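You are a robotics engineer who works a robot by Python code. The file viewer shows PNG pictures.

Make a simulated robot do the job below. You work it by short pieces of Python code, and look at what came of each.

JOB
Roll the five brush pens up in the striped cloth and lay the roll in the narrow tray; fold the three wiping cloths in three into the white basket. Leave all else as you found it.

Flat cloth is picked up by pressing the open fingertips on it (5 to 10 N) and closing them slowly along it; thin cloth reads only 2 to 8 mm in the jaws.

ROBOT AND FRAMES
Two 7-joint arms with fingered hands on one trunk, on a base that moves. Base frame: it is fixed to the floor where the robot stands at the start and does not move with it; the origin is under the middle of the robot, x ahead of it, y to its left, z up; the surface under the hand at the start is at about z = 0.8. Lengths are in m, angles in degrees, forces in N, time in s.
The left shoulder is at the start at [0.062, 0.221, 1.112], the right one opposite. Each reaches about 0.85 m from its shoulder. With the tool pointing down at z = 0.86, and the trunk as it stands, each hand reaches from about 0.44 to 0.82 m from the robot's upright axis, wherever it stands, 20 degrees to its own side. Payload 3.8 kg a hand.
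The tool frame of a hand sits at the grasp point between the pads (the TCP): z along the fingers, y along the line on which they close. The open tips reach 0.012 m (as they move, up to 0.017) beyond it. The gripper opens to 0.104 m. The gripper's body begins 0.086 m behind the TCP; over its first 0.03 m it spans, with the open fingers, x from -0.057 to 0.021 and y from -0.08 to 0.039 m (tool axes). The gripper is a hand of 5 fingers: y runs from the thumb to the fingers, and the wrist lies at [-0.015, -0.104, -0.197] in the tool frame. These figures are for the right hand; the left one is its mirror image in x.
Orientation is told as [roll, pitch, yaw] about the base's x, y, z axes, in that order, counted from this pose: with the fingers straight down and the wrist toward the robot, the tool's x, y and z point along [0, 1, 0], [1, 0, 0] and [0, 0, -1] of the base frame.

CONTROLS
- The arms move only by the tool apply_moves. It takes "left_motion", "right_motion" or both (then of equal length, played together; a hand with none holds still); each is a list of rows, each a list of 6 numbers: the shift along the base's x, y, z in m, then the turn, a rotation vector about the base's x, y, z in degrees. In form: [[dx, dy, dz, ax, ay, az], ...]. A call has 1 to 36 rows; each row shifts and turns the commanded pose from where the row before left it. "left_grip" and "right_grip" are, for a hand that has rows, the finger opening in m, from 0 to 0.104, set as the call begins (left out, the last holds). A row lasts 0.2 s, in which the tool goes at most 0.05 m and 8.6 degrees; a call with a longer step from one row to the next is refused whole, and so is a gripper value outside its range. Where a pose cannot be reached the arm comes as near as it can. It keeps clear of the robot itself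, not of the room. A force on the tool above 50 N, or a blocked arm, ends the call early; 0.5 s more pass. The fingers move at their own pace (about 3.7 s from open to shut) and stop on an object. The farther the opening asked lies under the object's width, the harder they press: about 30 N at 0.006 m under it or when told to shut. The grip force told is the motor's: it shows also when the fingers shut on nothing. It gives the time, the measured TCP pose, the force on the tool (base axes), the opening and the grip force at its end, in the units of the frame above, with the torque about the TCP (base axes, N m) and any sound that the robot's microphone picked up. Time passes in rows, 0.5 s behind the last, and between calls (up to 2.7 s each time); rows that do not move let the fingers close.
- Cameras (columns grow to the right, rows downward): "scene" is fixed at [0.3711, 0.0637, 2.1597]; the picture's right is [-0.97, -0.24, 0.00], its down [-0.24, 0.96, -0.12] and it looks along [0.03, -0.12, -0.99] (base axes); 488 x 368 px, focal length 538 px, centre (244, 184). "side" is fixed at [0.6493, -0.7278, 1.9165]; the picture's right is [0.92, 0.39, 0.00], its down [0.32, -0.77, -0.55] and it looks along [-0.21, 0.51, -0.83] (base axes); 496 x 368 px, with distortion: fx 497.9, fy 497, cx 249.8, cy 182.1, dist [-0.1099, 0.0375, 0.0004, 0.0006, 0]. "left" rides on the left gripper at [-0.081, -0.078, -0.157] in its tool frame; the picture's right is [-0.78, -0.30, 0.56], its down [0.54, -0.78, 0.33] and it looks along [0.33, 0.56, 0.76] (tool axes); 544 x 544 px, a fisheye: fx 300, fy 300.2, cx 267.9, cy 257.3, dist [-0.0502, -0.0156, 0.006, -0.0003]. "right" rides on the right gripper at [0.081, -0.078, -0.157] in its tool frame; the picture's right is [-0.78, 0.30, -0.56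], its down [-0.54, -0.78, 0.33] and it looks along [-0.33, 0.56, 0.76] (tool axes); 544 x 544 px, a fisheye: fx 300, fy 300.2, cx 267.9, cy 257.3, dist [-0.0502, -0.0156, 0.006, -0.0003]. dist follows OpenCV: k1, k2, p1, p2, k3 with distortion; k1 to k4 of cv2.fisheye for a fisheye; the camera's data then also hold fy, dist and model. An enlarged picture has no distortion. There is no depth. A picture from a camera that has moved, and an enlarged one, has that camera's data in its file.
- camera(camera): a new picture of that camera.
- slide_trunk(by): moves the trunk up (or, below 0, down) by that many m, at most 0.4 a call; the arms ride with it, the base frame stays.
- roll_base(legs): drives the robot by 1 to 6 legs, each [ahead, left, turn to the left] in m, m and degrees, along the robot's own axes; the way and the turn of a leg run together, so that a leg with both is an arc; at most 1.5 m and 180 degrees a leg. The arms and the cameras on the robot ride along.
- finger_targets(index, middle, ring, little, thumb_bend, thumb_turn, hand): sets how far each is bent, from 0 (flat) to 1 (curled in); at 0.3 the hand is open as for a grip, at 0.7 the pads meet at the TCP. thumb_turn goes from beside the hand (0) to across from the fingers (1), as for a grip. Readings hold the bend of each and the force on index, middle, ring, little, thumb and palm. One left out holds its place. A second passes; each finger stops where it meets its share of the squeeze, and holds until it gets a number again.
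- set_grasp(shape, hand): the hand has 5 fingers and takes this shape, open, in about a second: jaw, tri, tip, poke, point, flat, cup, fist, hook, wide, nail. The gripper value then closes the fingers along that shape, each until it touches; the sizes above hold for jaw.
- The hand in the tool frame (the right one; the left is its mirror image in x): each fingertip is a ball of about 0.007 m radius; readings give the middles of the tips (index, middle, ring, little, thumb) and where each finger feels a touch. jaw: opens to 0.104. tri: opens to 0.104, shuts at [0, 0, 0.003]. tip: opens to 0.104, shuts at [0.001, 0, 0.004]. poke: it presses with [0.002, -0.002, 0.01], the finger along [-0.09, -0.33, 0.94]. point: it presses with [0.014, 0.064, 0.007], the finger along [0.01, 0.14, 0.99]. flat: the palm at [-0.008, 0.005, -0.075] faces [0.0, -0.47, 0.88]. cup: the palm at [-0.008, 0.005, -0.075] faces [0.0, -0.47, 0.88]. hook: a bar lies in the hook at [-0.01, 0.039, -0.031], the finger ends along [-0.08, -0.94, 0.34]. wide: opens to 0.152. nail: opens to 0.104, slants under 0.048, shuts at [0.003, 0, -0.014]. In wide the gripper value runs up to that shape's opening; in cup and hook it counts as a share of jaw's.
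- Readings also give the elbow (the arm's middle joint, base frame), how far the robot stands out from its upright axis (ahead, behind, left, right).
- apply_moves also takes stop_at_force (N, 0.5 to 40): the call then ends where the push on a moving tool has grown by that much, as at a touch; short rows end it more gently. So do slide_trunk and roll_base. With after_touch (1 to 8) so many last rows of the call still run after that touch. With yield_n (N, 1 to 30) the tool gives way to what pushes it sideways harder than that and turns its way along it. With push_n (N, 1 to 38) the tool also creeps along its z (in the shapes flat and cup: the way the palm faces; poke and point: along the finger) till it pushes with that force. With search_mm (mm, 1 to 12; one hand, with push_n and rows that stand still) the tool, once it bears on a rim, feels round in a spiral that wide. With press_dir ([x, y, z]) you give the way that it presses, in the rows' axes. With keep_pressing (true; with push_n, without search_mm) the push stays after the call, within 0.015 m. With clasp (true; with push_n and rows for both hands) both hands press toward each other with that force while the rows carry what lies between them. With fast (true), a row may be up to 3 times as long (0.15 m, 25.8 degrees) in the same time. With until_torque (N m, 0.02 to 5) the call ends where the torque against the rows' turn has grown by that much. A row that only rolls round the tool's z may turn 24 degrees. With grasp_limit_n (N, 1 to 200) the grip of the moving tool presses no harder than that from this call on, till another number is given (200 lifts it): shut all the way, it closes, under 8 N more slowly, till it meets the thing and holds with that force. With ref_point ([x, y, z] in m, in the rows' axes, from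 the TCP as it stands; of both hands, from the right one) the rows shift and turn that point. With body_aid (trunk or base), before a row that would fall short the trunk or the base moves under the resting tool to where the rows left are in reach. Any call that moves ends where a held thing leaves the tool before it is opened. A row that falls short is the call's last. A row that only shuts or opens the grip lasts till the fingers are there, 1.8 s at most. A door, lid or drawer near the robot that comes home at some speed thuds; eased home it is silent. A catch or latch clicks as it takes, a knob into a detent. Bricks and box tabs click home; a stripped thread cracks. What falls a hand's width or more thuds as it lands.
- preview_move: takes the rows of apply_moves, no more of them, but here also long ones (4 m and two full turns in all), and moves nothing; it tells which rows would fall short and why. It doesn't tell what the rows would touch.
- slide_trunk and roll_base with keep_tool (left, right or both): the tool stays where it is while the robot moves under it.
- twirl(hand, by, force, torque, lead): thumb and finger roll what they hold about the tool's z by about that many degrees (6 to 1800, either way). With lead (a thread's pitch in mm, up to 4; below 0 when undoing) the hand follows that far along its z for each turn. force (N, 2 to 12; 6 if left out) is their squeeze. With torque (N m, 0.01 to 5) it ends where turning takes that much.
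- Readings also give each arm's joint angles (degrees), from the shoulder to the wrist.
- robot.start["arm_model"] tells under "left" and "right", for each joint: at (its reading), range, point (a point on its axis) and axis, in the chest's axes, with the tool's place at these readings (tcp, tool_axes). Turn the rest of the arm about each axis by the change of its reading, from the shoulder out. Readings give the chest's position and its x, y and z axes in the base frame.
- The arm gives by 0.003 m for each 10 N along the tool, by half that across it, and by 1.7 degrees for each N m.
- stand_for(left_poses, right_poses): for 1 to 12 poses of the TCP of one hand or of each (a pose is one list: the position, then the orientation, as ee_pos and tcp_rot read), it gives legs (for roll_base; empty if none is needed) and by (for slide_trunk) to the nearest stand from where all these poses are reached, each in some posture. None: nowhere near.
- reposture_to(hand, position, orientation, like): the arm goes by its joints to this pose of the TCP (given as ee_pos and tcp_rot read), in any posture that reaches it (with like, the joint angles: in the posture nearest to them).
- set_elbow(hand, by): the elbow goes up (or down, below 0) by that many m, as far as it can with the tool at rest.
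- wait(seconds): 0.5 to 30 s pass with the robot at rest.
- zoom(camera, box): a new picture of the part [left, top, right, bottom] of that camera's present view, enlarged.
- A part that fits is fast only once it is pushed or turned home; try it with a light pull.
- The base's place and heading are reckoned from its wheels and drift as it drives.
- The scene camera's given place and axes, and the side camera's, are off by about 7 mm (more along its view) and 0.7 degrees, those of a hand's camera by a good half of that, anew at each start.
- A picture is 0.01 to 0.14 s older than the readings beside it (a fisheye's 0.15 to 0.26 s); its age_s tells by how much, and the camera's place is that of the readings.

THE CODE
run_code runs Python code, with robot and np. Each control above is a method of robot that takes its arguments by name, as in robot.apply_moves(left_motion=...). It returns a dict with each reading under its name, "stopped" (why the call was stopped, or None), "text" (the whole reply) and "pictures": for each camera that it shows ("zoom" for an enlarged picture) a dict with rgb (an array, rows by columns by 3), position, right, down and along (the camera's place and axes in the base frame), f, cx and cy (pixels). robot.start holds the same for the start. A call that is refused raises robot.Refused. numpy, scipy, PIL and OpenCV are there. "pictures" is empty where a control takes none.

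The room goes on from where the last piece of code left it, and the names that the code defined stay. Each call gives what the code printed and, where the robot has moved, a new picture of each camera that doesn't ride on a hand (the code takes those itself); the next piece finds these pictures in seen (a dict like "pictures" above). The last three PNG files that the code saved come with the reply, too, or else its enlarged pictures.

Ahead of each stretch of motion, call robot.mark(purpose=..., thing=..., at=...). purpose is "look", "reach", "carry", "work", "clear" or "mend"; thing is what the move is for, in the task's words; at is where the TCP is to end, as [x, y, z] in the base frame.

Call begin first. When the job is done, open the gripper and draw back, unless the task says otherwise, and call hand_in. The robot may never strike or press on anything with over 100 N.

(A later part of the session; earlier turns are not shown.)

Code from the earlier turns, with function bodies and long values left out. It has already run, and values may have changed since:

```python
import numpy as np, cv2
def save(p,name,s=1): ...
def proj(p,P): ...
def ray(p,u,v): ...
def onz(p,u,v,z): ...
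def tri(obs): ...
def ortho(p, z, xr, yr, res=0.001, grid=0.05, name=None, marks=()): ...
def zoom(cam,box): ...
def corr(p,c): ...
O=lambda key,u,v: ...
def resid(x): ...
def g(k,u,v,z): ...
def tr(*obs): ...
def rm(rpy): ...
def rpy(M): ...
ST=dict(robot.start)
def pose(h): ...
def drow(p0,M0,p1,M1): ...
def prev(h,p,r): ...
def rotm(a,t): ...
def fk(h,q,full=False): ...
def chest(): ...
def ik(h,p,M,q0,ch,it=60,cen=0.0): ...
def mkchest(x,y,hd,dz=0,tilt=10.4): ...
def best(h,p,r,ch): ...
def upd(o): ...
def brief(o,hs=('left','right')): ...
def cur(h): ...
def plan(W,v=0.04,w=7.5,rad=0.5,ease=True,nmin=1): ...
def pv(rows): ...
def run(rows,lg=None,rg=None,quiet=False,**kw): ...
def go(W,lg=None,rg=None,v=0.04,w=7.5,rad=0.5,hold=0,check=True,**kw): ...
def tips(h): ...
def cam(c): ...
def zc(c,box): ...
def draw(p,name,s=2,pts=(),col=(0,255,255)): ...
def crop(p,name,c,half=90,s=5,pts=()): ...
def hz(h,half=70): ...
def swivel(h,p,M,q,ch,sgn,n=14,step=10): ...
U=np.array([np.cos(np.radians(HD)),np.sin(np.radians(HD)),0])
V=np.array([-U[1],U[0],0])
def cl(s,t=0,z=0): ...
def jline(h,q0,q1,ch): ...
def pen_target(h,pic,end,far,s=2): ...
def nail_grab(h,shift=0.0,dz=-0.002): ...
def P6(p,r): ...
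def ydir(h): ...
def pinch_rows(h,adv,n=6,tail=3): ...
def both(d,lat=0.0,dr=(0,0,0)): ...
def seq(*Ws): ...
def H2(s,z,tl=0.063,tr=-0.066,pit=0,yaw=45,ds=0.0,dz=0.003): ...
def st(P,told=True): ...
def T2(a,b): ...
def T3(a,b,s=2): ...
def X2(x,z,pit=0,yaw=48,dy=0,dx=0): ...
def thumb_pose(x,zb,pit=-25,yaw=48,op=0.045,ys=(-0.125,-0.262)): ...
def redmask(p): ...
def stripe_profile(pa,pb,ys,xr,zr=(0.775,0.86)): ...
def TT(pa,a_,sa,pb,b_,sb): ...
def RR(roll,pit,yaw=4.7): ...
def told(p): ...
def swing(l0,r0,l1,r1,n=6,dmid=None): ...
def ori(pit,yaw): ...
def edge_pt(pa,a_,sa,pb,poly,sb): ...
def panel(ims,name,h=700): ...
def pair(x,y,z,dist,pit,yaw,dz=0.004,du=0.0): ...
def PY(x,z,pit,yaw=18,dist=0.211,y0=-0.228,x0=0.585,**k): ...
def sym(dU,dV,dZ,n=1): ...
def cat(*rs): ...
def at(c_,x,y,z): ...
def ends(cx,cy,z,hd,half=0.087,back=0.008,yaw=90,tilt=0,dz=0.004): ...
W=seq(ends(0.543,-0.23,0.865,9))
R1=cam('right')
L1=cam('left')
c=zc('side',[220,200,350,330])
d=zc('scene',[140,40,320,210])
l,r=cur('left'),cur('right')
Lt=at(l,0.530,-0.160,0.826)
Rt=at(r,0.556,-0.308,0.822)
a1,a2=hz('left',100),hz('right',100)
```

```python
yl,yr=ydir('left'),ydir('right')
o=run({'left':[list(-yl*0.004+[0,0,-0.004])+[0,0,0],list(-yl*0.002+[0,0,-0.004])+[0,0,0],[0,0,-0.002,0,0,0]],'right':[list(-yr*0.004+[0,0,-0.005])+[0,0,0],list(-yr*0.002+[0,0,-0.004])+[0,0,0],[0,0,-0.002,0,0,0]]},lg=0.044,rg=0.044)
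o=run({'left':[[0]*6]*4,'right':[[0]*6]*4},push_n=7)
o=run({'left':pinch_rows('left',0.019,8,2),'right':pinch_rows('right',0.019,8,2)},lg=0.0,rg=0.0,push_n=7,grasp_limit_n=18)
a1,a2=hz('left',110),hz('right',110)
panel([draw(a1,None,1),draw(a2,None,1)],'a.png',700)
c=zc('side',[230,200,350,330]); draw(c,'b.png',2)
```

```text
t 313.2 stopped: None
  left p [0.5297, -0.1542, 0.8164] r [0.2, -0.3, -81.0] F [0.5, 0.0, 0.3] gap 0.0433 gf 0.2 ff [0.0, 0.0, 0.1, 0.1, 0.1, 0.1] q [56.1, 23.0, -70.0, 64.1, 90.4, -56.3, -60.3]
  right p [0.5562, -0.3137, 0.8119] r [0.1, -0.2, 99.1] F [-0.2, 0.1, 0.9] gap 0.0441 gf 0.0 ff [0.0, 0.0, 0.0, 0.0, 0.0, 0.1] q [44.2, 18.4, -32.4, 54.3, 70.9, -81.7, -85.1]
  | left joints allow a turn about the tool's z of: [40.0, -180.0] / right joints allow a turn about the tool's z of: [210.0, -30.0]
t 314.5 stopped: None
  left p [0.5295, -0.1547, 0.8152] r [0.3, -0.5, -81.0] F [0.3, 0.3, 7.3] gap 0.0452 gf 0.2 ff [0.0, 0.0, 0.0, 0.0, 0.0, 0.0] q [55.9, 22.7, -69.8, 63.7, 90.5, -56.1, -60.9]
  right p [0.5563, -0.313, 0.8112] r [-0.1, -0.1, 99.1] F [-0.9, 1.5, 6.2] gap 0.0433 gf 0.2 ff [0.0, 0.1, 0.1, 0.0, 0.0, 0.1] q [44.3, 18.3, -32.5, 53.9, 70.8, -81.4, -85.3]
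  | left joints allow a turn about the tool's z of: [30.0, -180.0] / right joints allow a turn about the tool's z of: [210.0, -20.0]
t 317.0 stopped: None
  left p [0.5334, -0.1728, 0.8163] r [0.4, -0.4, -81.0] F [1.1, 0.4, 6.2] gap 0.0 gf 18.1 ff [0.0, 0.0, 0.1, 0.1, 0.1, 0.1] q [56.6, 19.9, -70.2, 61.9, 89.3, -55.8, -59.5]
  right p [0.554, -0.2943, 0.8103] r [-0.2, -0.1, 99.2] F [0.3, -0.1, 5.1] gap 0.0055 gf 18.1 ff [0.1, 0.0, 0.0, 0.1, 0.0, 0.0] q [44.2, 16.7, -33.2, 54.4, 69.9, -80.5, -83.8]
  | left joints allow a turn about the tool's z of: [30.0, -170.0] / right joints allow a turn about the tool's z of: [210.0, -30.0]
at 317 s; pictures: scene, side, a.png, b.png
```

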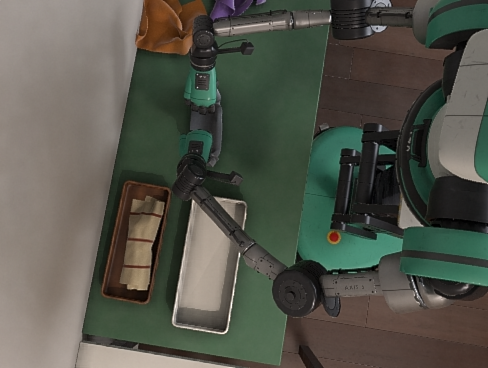

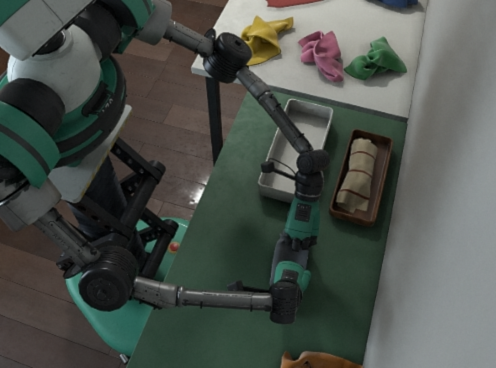

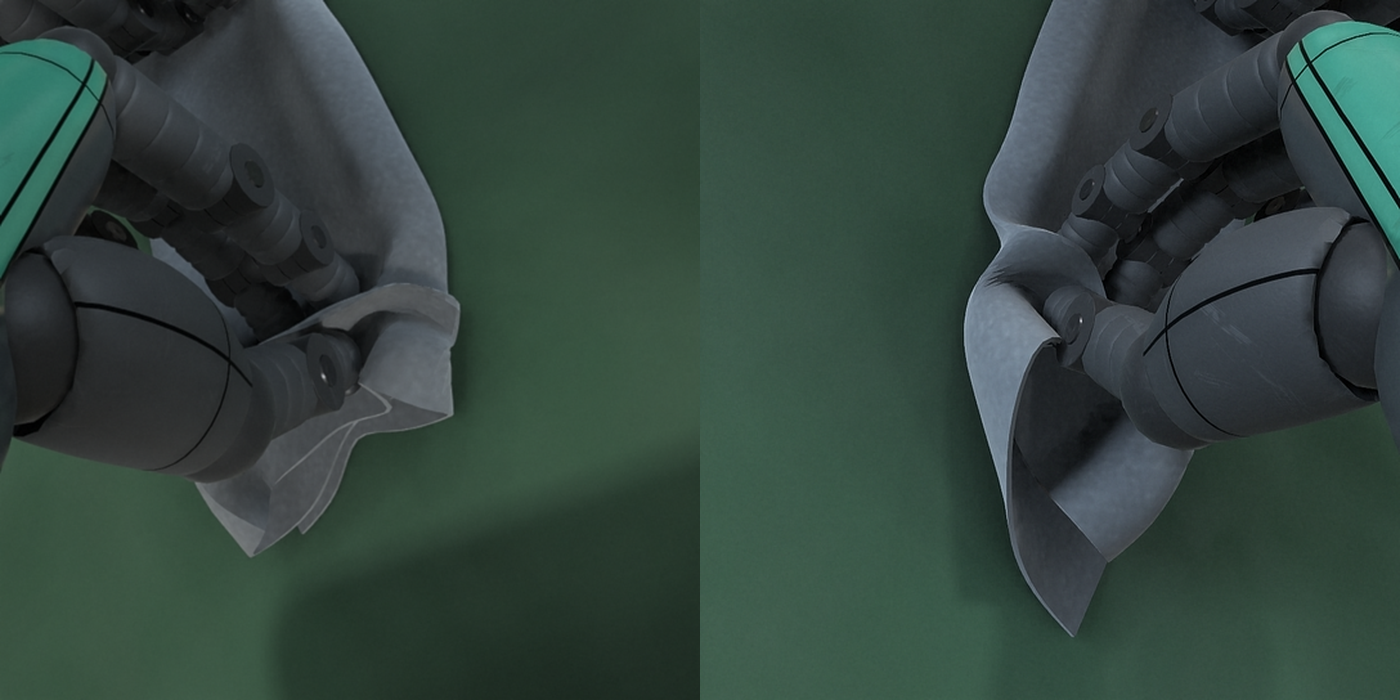

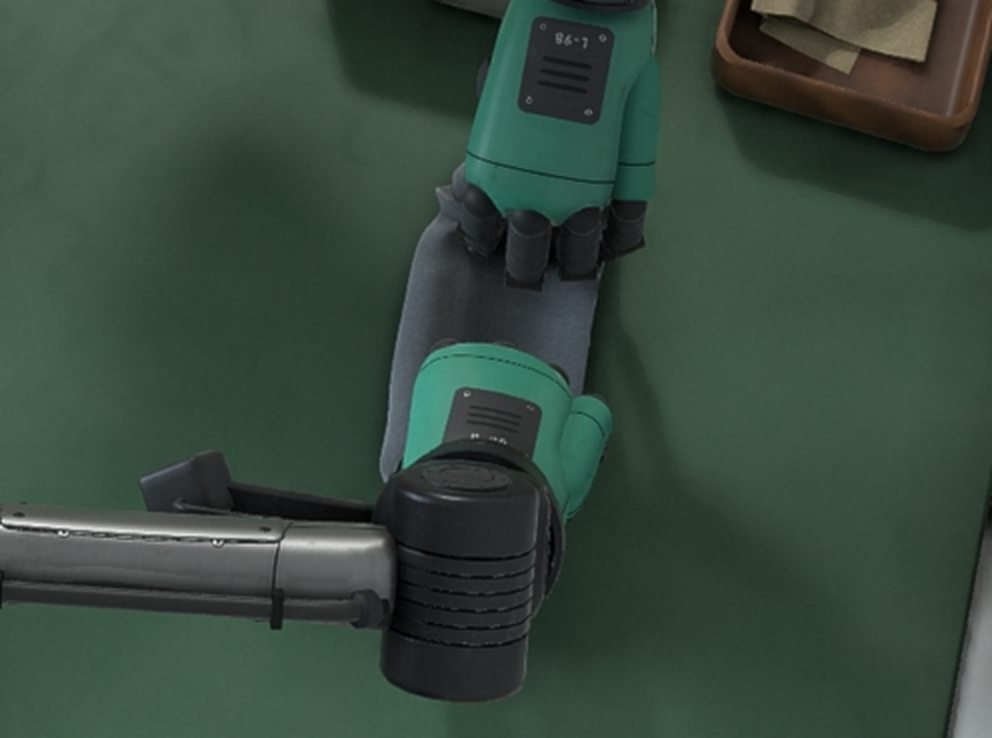

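```python
robot.mark(purpose='carry',thing='grey wiping cloth',at=[0.545,-0.285,0.86])
up=lambda d,n=1:{'left':[list(d)+[0,0,0]]*n,'right':[list(d)+[0,0,0]]*n}
o=run(cat(up([0,0,0.004]),up([-0.001,0.001,0.01]),up([-0.002,0.002,0.014]),up([-0.003,0.003,0.014]),up([-0.003,0.003,0.008])))
R1=cam('right'); L1=cam('left')
draw(R1,'a.png',2); draw(L1,'b.png',2)
c=zc('side',[230,190,350,330]); draw(c,'c.png',2)
```

```text
t 318.7 stopped: None
  left p [0.5236, -0.1633, 0.8621] r [0.3, -0.3, -81.0] F [0.7, -0.6, -1.0] gap 0.0 gf 18.3 ff [0.1, 0.0, 0.0, 0.1, 0.0, 0.0] q [58.3, 26.0, -69.0, 73.0, 88.1, -59.2, -52.5]
  right p [0.5445, -0.2865, 0.8574] r [0.0, -0.1, 99.1] F [-0.5, 1.2, -0.2] gap 0.0047 gf 17.9 ff [0.0, 0.1, 0.0, 0.0, 0.0, 0.0] q [43.0, 19.5, -32.3, 66.2, 70.0, -85.1, -75.2]
  | left joints allow a turn about the tool's z of: [50.0, -190.0] / right joints allow a turn about the tool's z of: [230.0, -50.0]
at 319 s; pictures: scene, side, a.png, b.png, c.png
```

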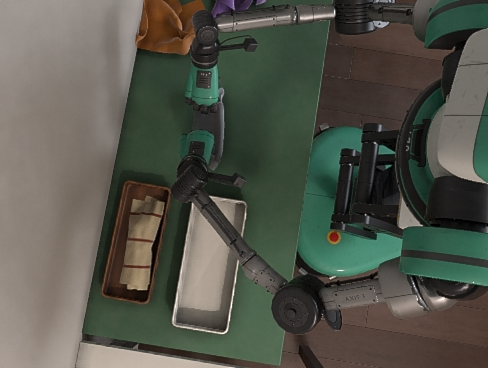

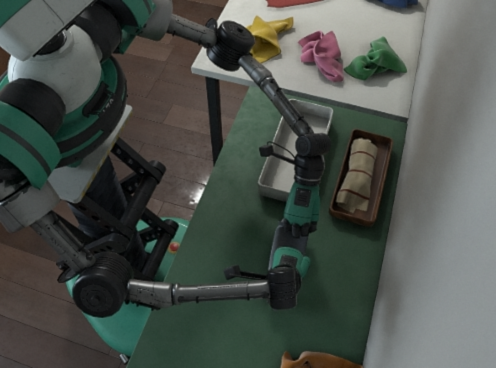

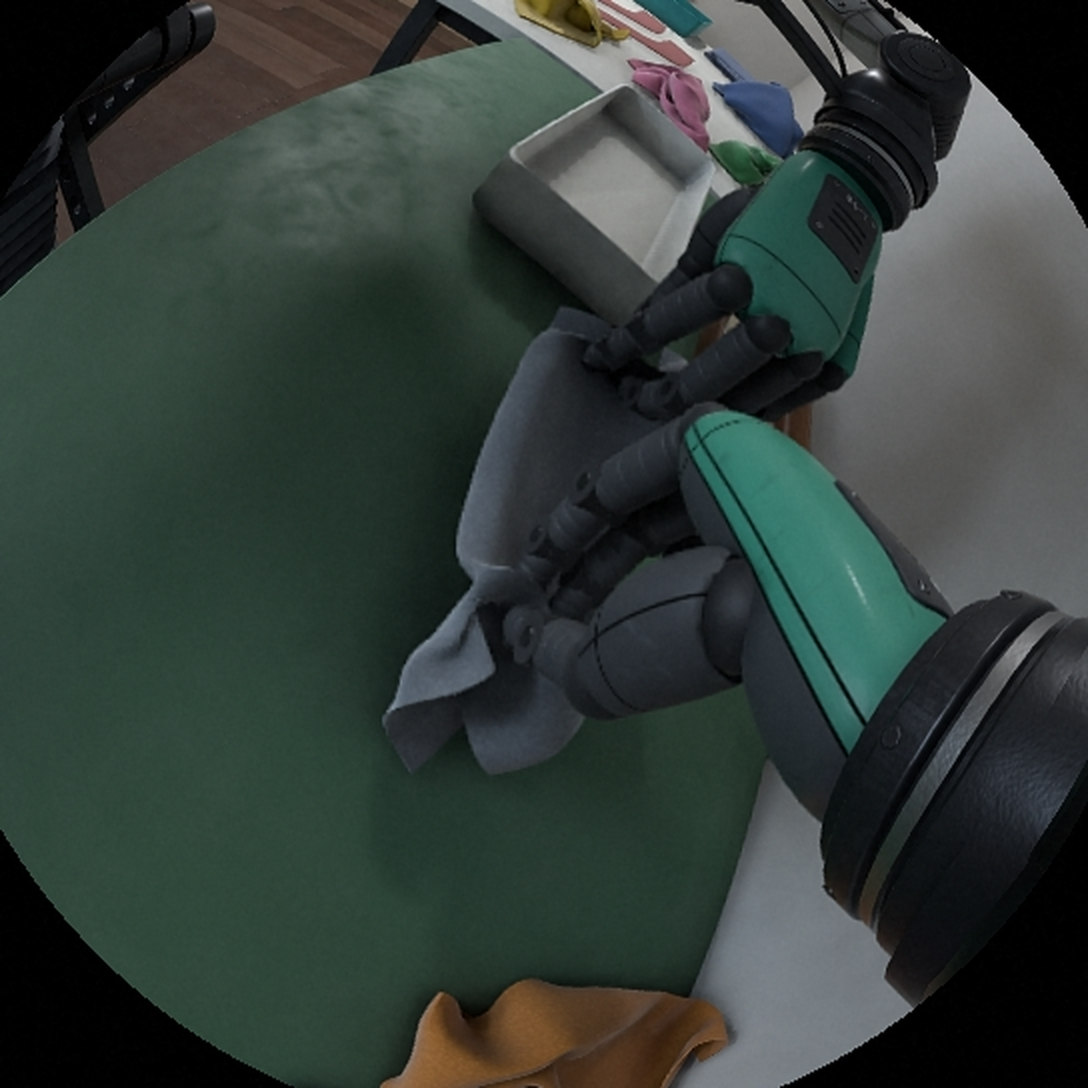

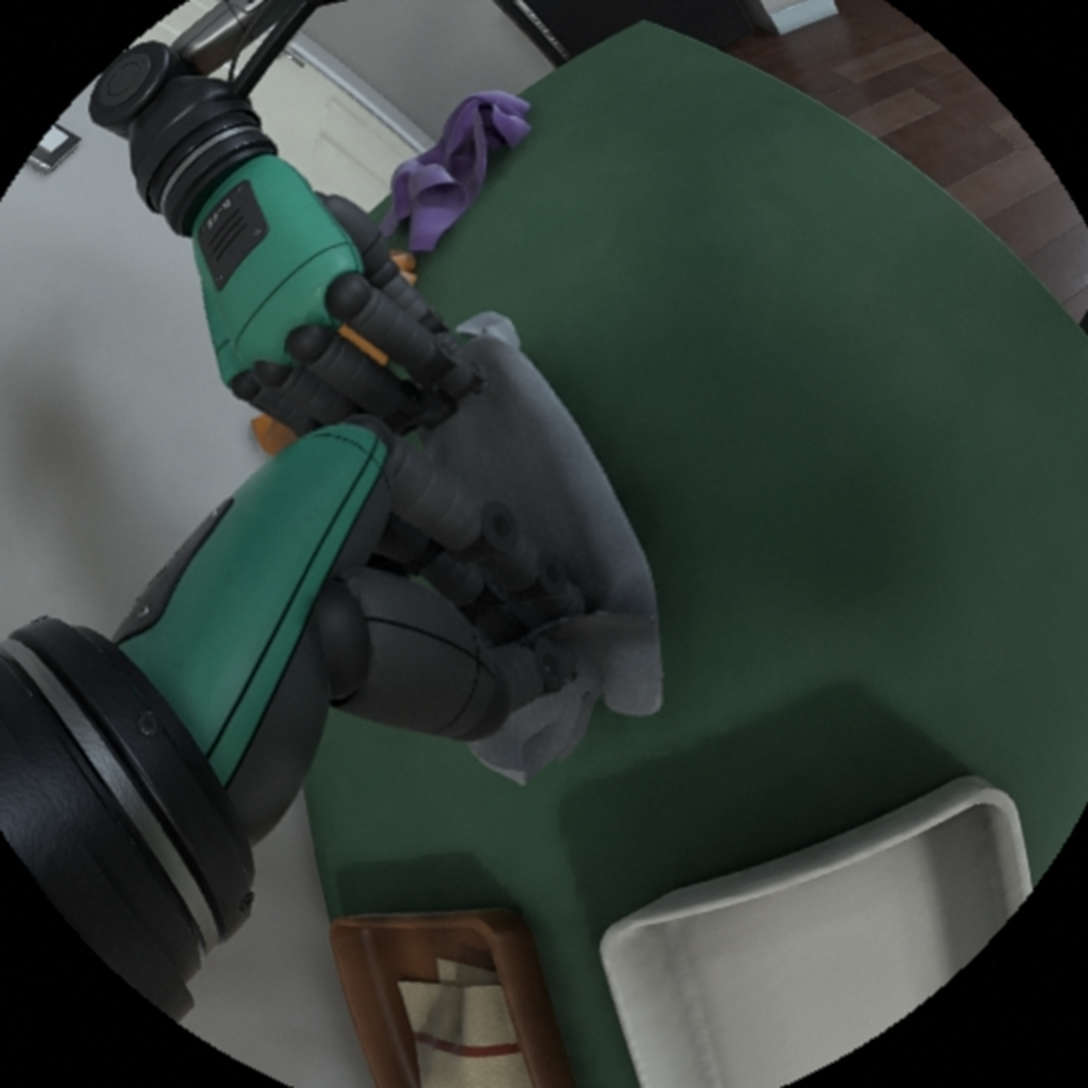

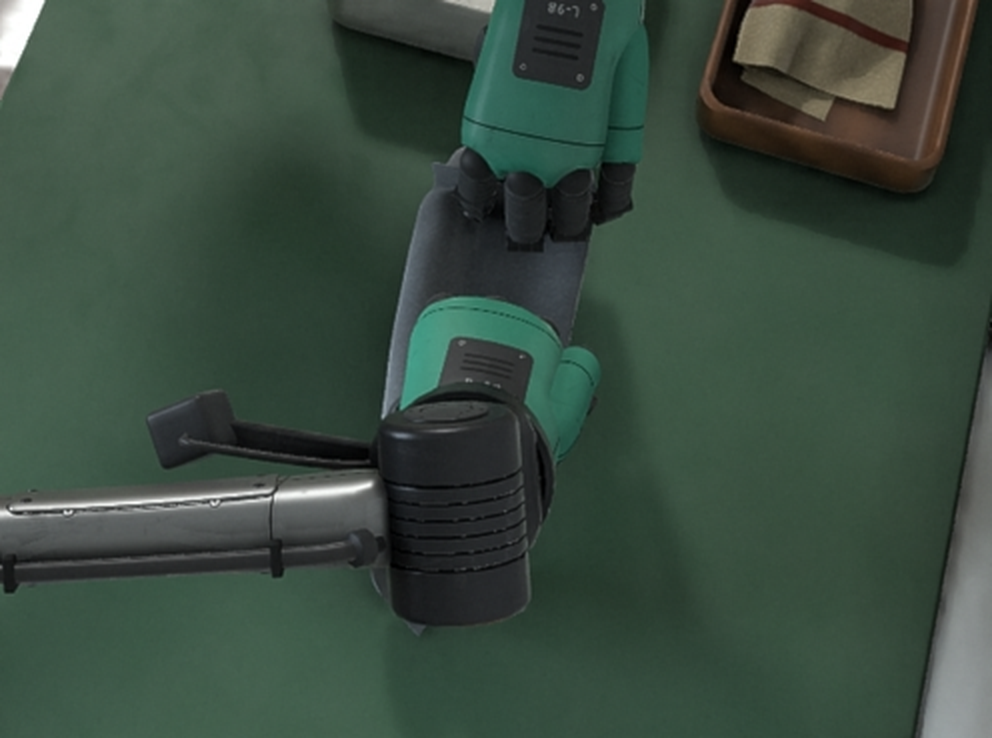

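```python
import inspect
print(cur('left'), cur('right'))
a=zc('scene',[140,40,320,210]); b=zc('side',[170,90,400,320])
```

```text
[  0.5236  -0.1633   0.8621   0.3     -0.3    -81.    ] [ 0.5445 -0.2865  0.8574  0.     -0.1    99.1   ]
at 319 s; pictures: 679_zoom.png, 680_zoom.png
```

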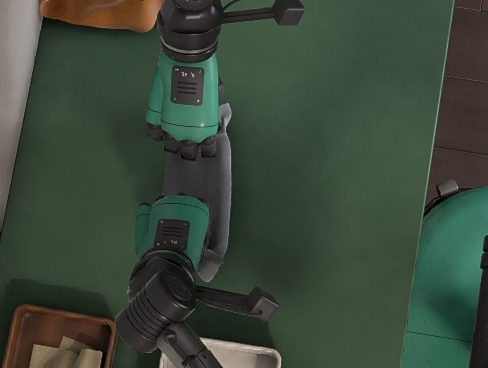

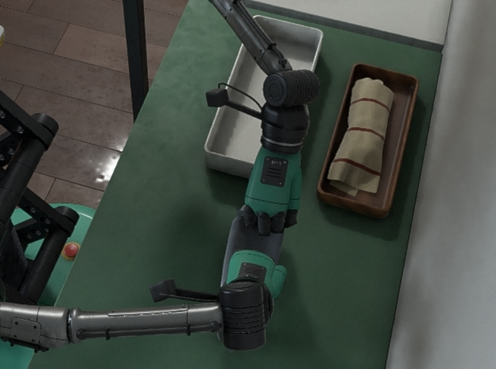

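```python
L=cam('left');R=cam('right')
a=hz('left',130);b=hz('right',130)
panel([L['rgb'],R['rgb']],'a.png',700)
panel([a['rgb'],b['rgb']],'b.png',800)
print(tips('left'),tips('right'))
print(ST['left_finger_gap'],ST['right_finger_gap'])
```

```text
[[ 0.5135 -0.1674  0.8583]
 [ 0.5374 -0.1649  0.8569]
 [ 0.5508 -0.1595  0.8615]
 [ 0.5663 -0.1581  0.874 ]
 [ 0.5215 -0.1518  0.8589]] [[ 0.5373 -0.2775  0.855 ]
 [ 0.5552 -0.2797  0.8541]
 [ 0.5717 -0.2785  0.8566]
 [ 0.5861 -0.2736  0.8683]
 [ 0.5448 -0.2919  0.8564]]
0.0 0.0047
at 319 s; pictures: a.png, b.png
```

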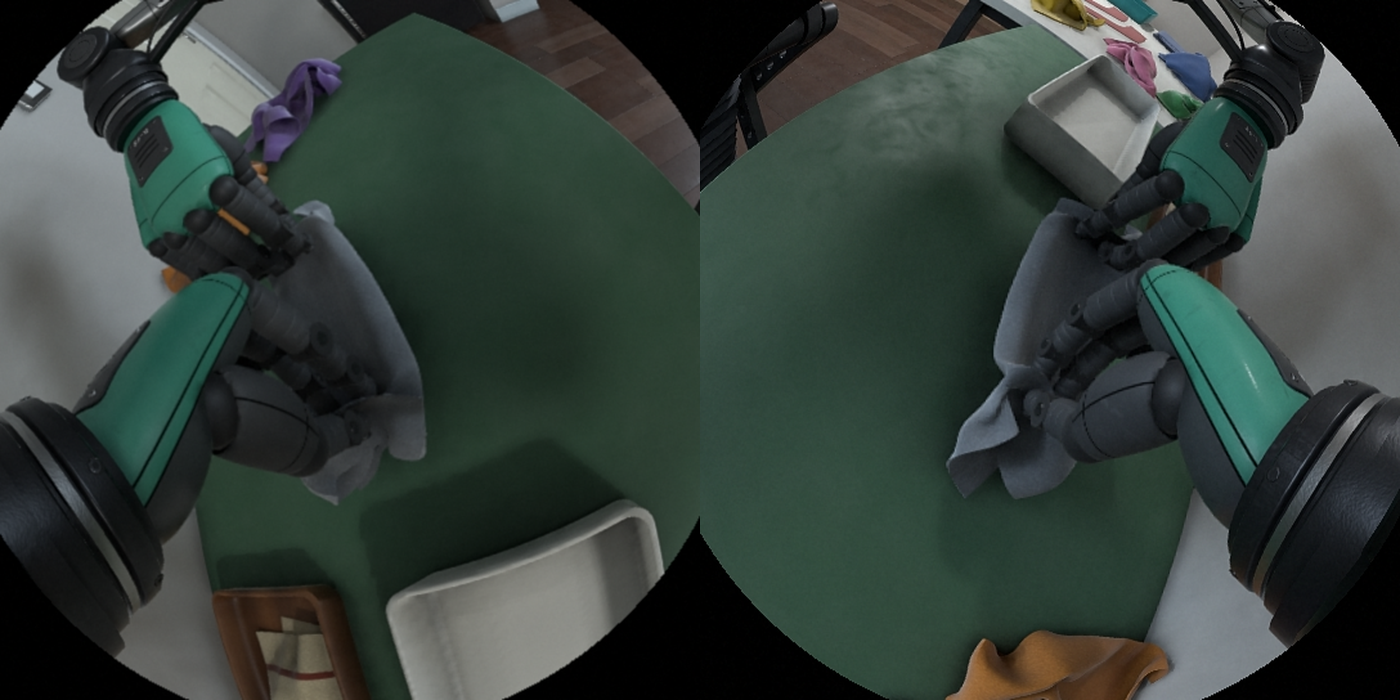

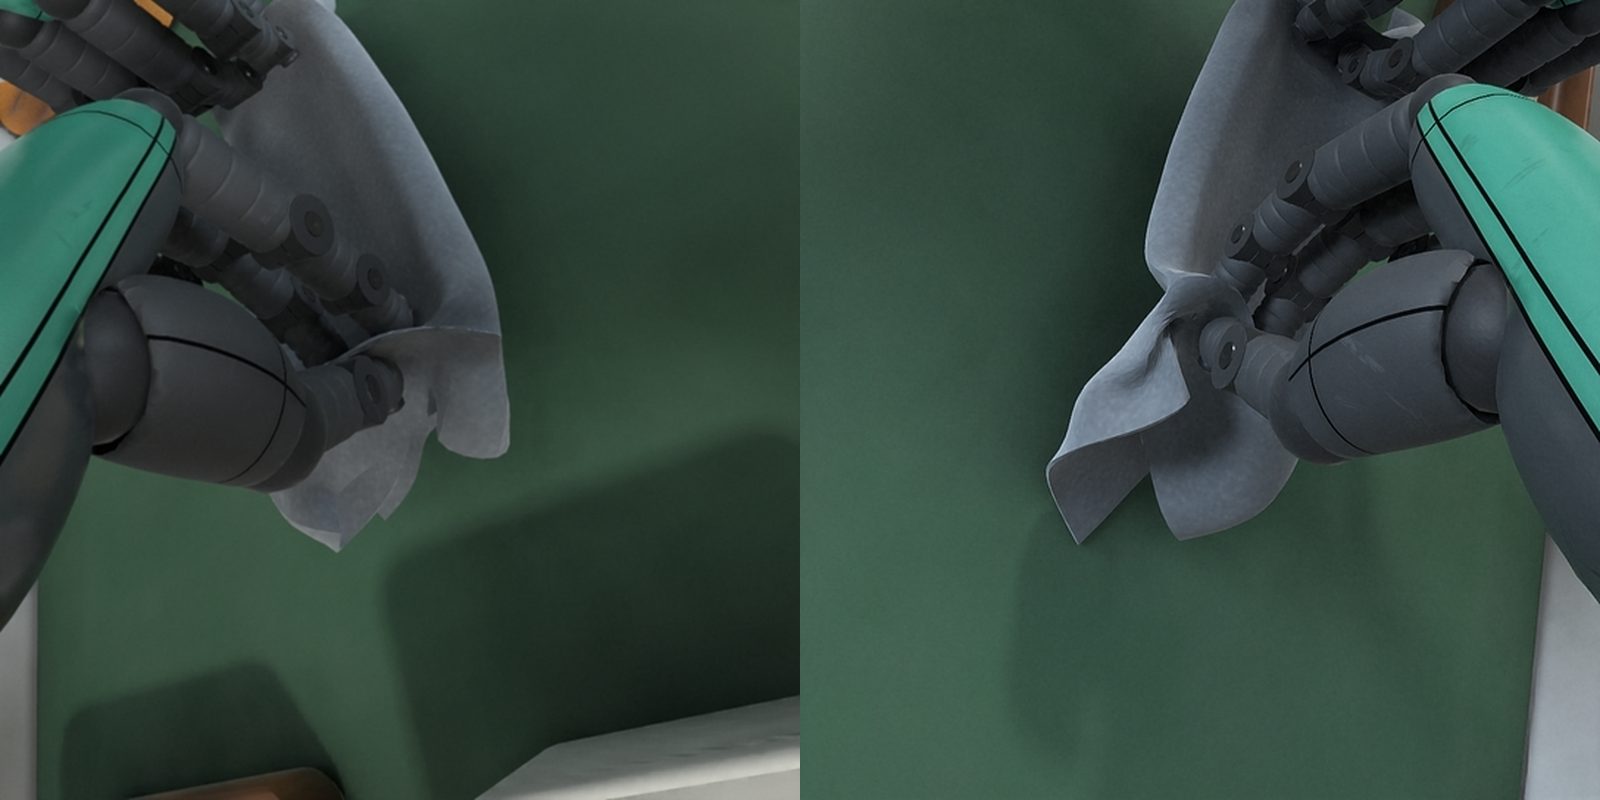

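```python
BC=np.array([0.452,0.103])
def EB(du,z,half=0.0627,dv=0.0,hd=4.7,tilt=0):
    c=BC+U[:2]*du+V[:2]*dv
    return ends(c[0],c[1],z,hd,half=half,back=0,tilt=tilt)
robot.mark(purpose='carry',thing='grey wiping cloth',at=[0.48,0.04,0.92])
W=seq(ends(0.53,-0.19,0.945,8,half=0.0627,back=0),EB(0.035,0.945,dv=-0.04),EB(0.03,0.925))
o=go(W,v=0.035,hold=3)
L=cam('left');R=cam('right')
panel([L['rgb'],R['rgb']],'a.png',800)
a=zc('scene',[140,170,280,350]); b=zc('side',[215,60,385,230])
panel([a['rgb'],b['rgb']],'b.png',700)
```

```text
preview 16 rows: every row is in reach
t 322.1 stopped: None
  left p [0.4764, 0.1683, 0.9289] r [-0.1, 0.5, -85.3] F [0.9, -0.4, -0.9] gap 0.0 gf 17.8 ff [0.0, 0.0, 0.0, 0.0, 0.1, 0.0] q [58.0, 58.6, -57.5, 68.6, 109.8, -83.0, -88.2]
  right p [0.4868, 0.044, 0.9248] r [0.2, 0.0, 95.1] F [0.1, 0.6, 0.4] gap 0.0047 gf 18.2 ff [0.0, 0.1, 0.1, 0.0, 0.0, 0.0] q [67.0, -15.9, -64.4, 40.1, 75.6, -62.7, -46.6]
  | left joints allow a turn about the tool's z of: [90.0, -240.0] / right joints allow a turn about the tool's z of: [90.0, -10.0]
at 322 s; pictures: scene, side, a.png, b.png
```

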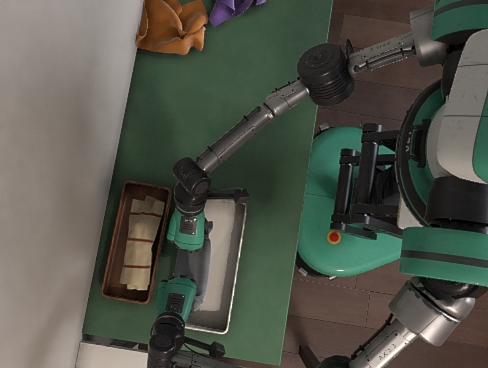

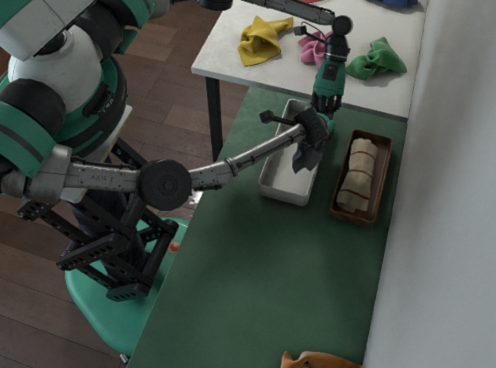

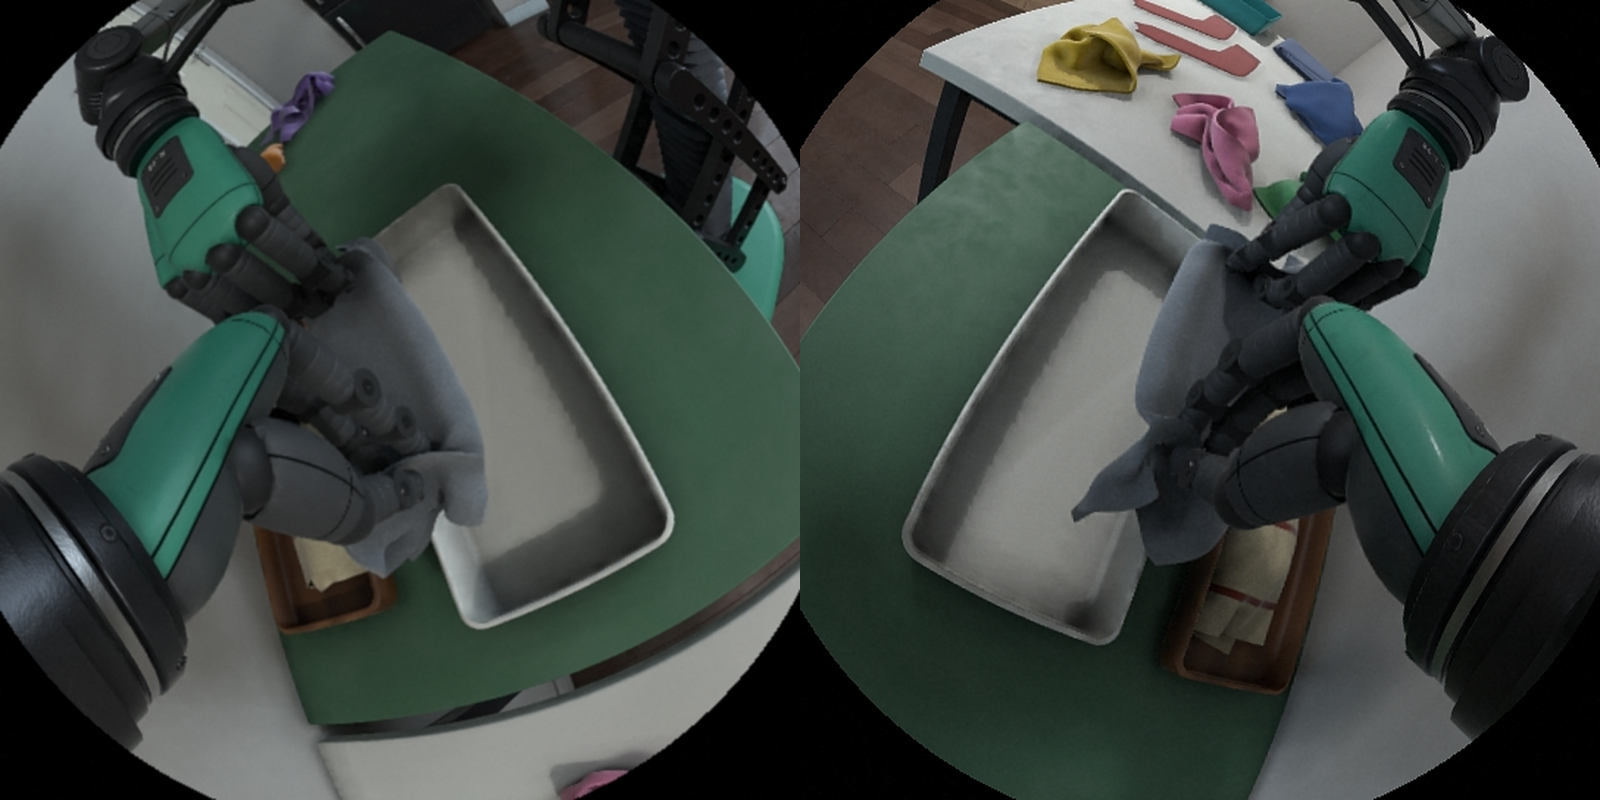

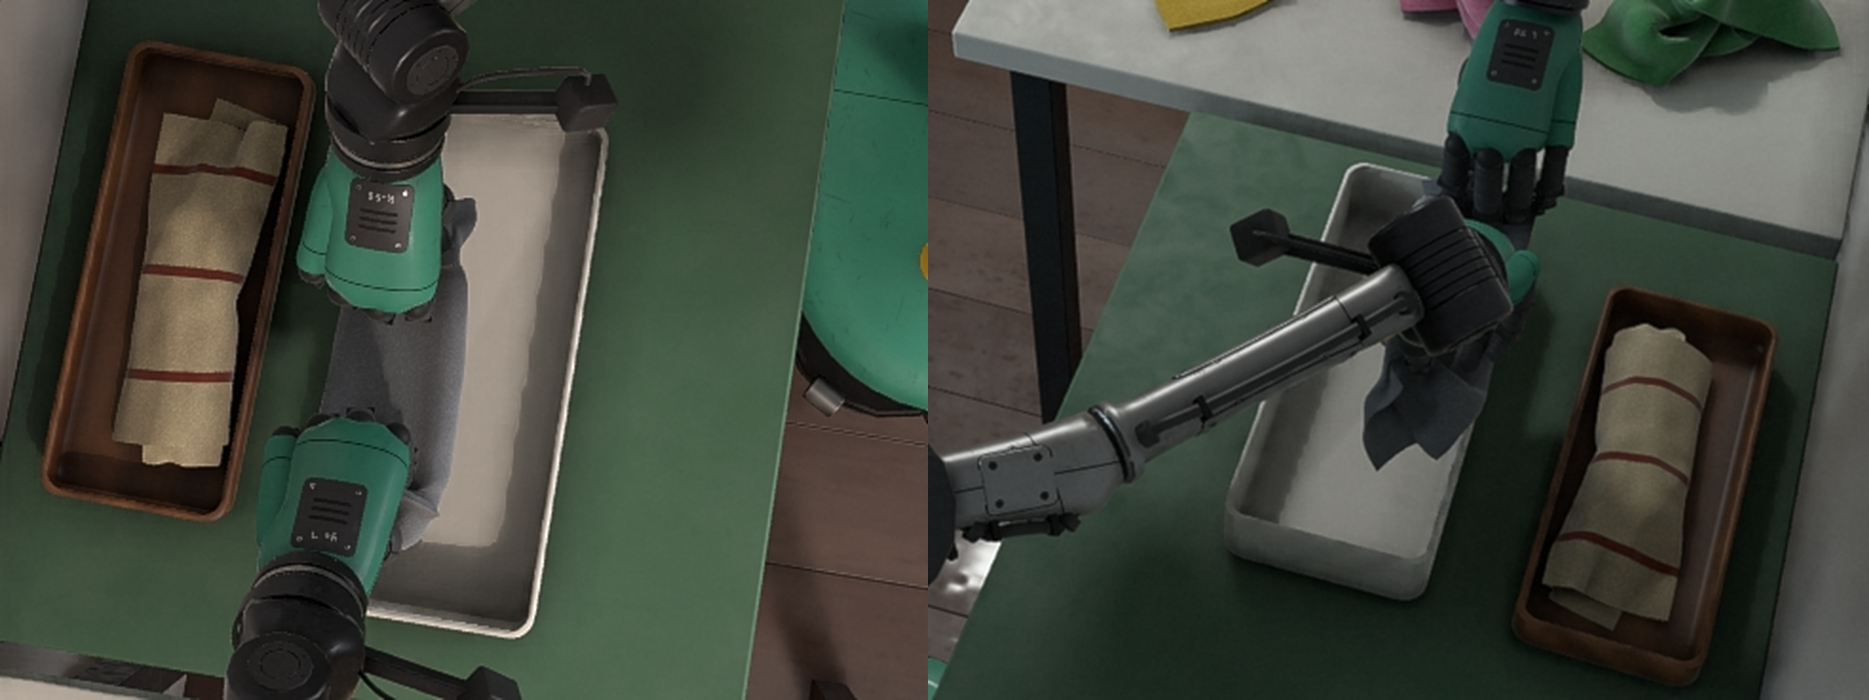

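```python
sb=told(b)
for ra,rb in [((275,520),(450,470)),((350,564),(516,461))]:
    print(TT(R,ra,800/544,sb,rb,700/368))
# basket corners (rim) from both hand cameras
for nm,lp,rp in [('near-left',(674,527),(1128-800,189)),('near-right',(450,183),(903-800,540))]:
    print(nm,TT(L,lp,800/544,R,rp,800/544))
for nm,p,px in [('far-left',L,(478,628)),('far-right',R,(1108-800,642))]:
    print(nm,onz(p,px[0]*544/800,px[1]*544/800,0.85))
```

```text
(array([0.4757, 0.0119, 0.8403]), 0.0007)
(array([0.5152, 0.007 , 0.8758]), 0.0027)
near-left (array([0.3759, 0.2423, 0.8535]), 0.0027)
near-right (array([ 0.4023, -0.0534,  0.8601]), 0.0016)
far-left [0.4993 0.2548 0.85  ]
far-right [ 0.5229 -0.0442  0.85  ]
at 322 s; pictures: none, as the robot has not moved
```

```python
robot.mark(purpose='carry',thing='grey wiping cloth',at=[0.452,0.04,0.822])
W=seq(EB(0.03,0.893,dv=-0.018),EB(-0.020,0.858,dv=0.0),EB(-0.016,0.84,dv=0.0))
o=go(W,v=0.016,rad=0.35,hold=1)
L=cam('left');R=cam('right')
a=hz('left',130);b=hz('right',130)
panel([a['rgb'],b['rgb']],'a.png',800)
a=zc('scene',[140,170,280,350]); b=zc('side',[245,85,355,215])
panel([a['rgb'],b['rgb']],'b.png',700)
```

```text
preview 10 rows: every row is in reach
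t 324.8 stopped: None
  left p [0.4311, 0.1643, 0.8438] r [-0.1, -0.1, -85.2] F [0.3, -0.4, -0.8] gap 0.0 gf 18.6 ff [0.0, 0.0, 0.1, 0.0, 0.0, 0.0] q [45.6, 61.8, -58.2, 72.7, 112.3, -72.5, -94.5]
  right p [0.4417, 0.0384, 0.8402] r [-0.1, 0.0, 94.4] F [0.2, 0.8, 0.6] gap 0.0047 gf 17.4 ff [0.1, 0.0, 0.0, 0.0, 0.1, 0.1] q [65.6, -9.6, -87.9, 48.6, 88.9, -46.6, -40.9]
  | left joints allow a turn about the tool's z of: [100.0, -60.0] / right joints allow a turn about the tool's z of: [90.0, -20.0]
at 325 s; pictures: scene, side, a.png, b.png
```

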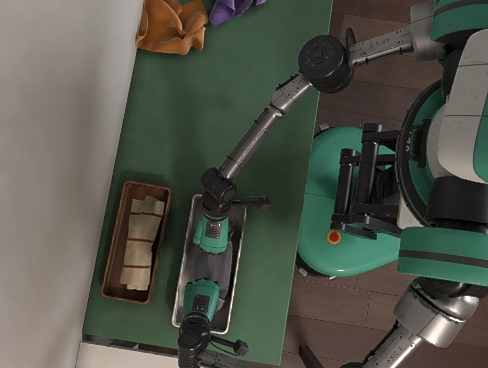

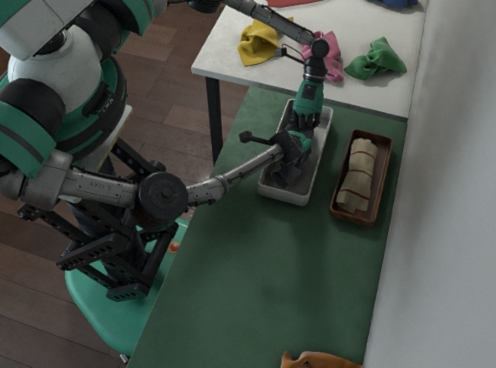

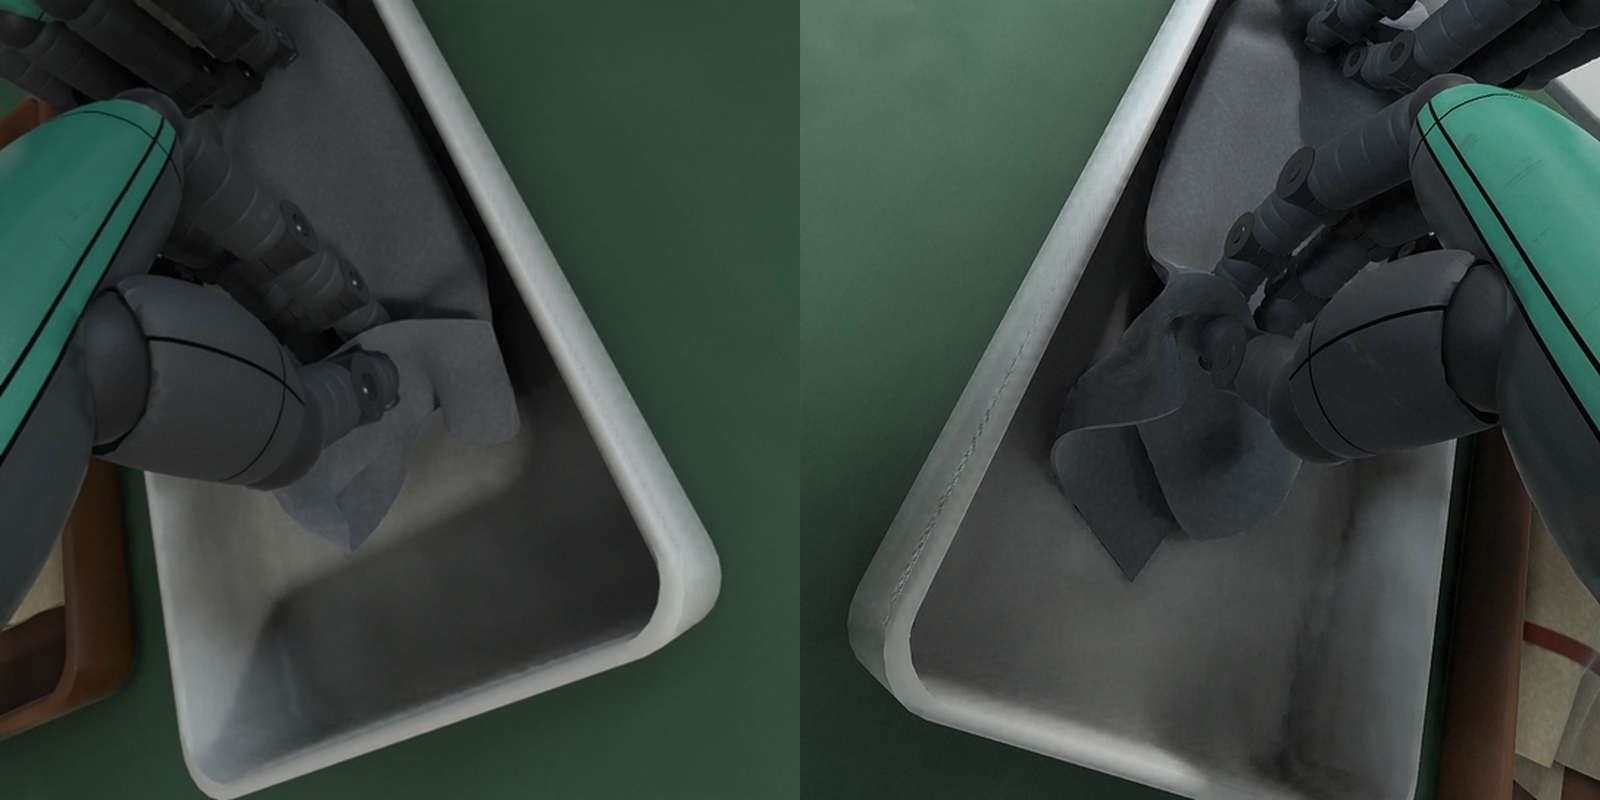

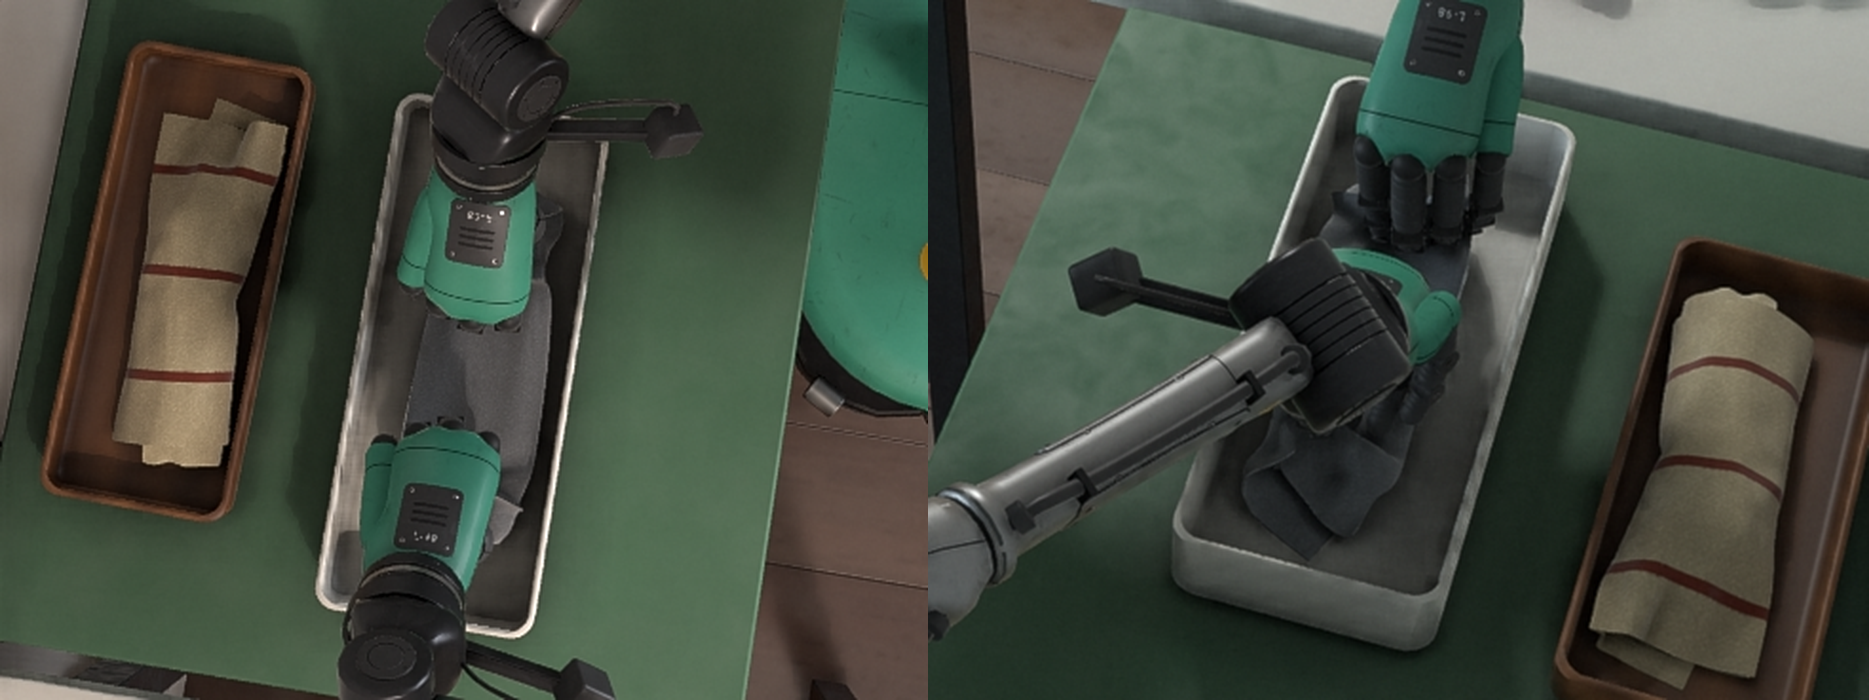

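```python
o=go(EB(-0.006,0.820) and seq(EB(-0.006,0.820)),v=0.014)
robot.mark(purpose='clear',thing='grey wiping cloth',at=[0.452,0.015,0.818])
o=run(cat(sym(0,0.0042,0,6),sym(0,0,0,1)),lg=0.052,rg=0.052,push_n=3)
L=cam('left');R=cam('right')
a=hz('left',130);b=hz('right',130)
panel([a['rgb'],b['rgb']],'a.png',800)
a=zc('scene',[140,170,280,350]); b=zc('side',[245,85,355,215])
panel([a['rgb'],b['rgb']],'b.png',700)
```

```text
preview 3 rows: every row is in reach
t 325.9 stopped: None
  left p [0.4405, 0.1644, 0.825] r [-0.1, -0.2, -85.2] F [0.4, -0.3, -0.1] gap 0.0 gf 17.7 ff [0.1, 0.1, 0.0, 0.0, 0.0, 0.1] q [45.9, 57.9, -58.5, 67.0, 111.2, -72.8, -97.0]
  right p [0.4505, 0.0404, 0.8208] r [0.0, -0.1, 94.5] F [-0.3, 0.9, 1.3] gap 0.0047 gf 17.9 ff [0.1, 0.0, 0.0, 0.1, 0.0, 0.1] q [63.4, -14.0, -85.9, 38.7, 91.0, -46.6, -48.7]
  | left joints allow a turn about the tool's z of: [90.0, -50.0] / right joints allow a turn about the tool's z of: [10.0, 0.0]
t 327.7 stopped: None
  left p [0.4394, 0.1901, 0.8214] r [0.0, -0.2, -85.2] F [0.5, -0.2, -0.6] gap 0.0519 gf 0.1 ff [0.0, 0.1, 0.0, 0.0, 0.0, 0.1] q [46.2, 57.2, -57.5, 61.5, 111.7, -75.4, -101.2]
  right p [0.4531, 0.0153, 0.8186] r [-0.1, -0.1, 94.4] F [0.1, 1.2, 1.9] gap 0.0515 gf 0.1 ff [0.1, 0.0, 0.0, 0.0, 0.0, 0.0] q [63.1, -7.1, -86.4, 47.8, 89.2, -46.3, -45.6]
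  | left joints allow a turn about the tool's z of: [90.0, -60.0] / right joints allow a turn about the tool's z of: [100.0, -10.0]
at 328 s; pictures: scene, side, a.png, b.png
```

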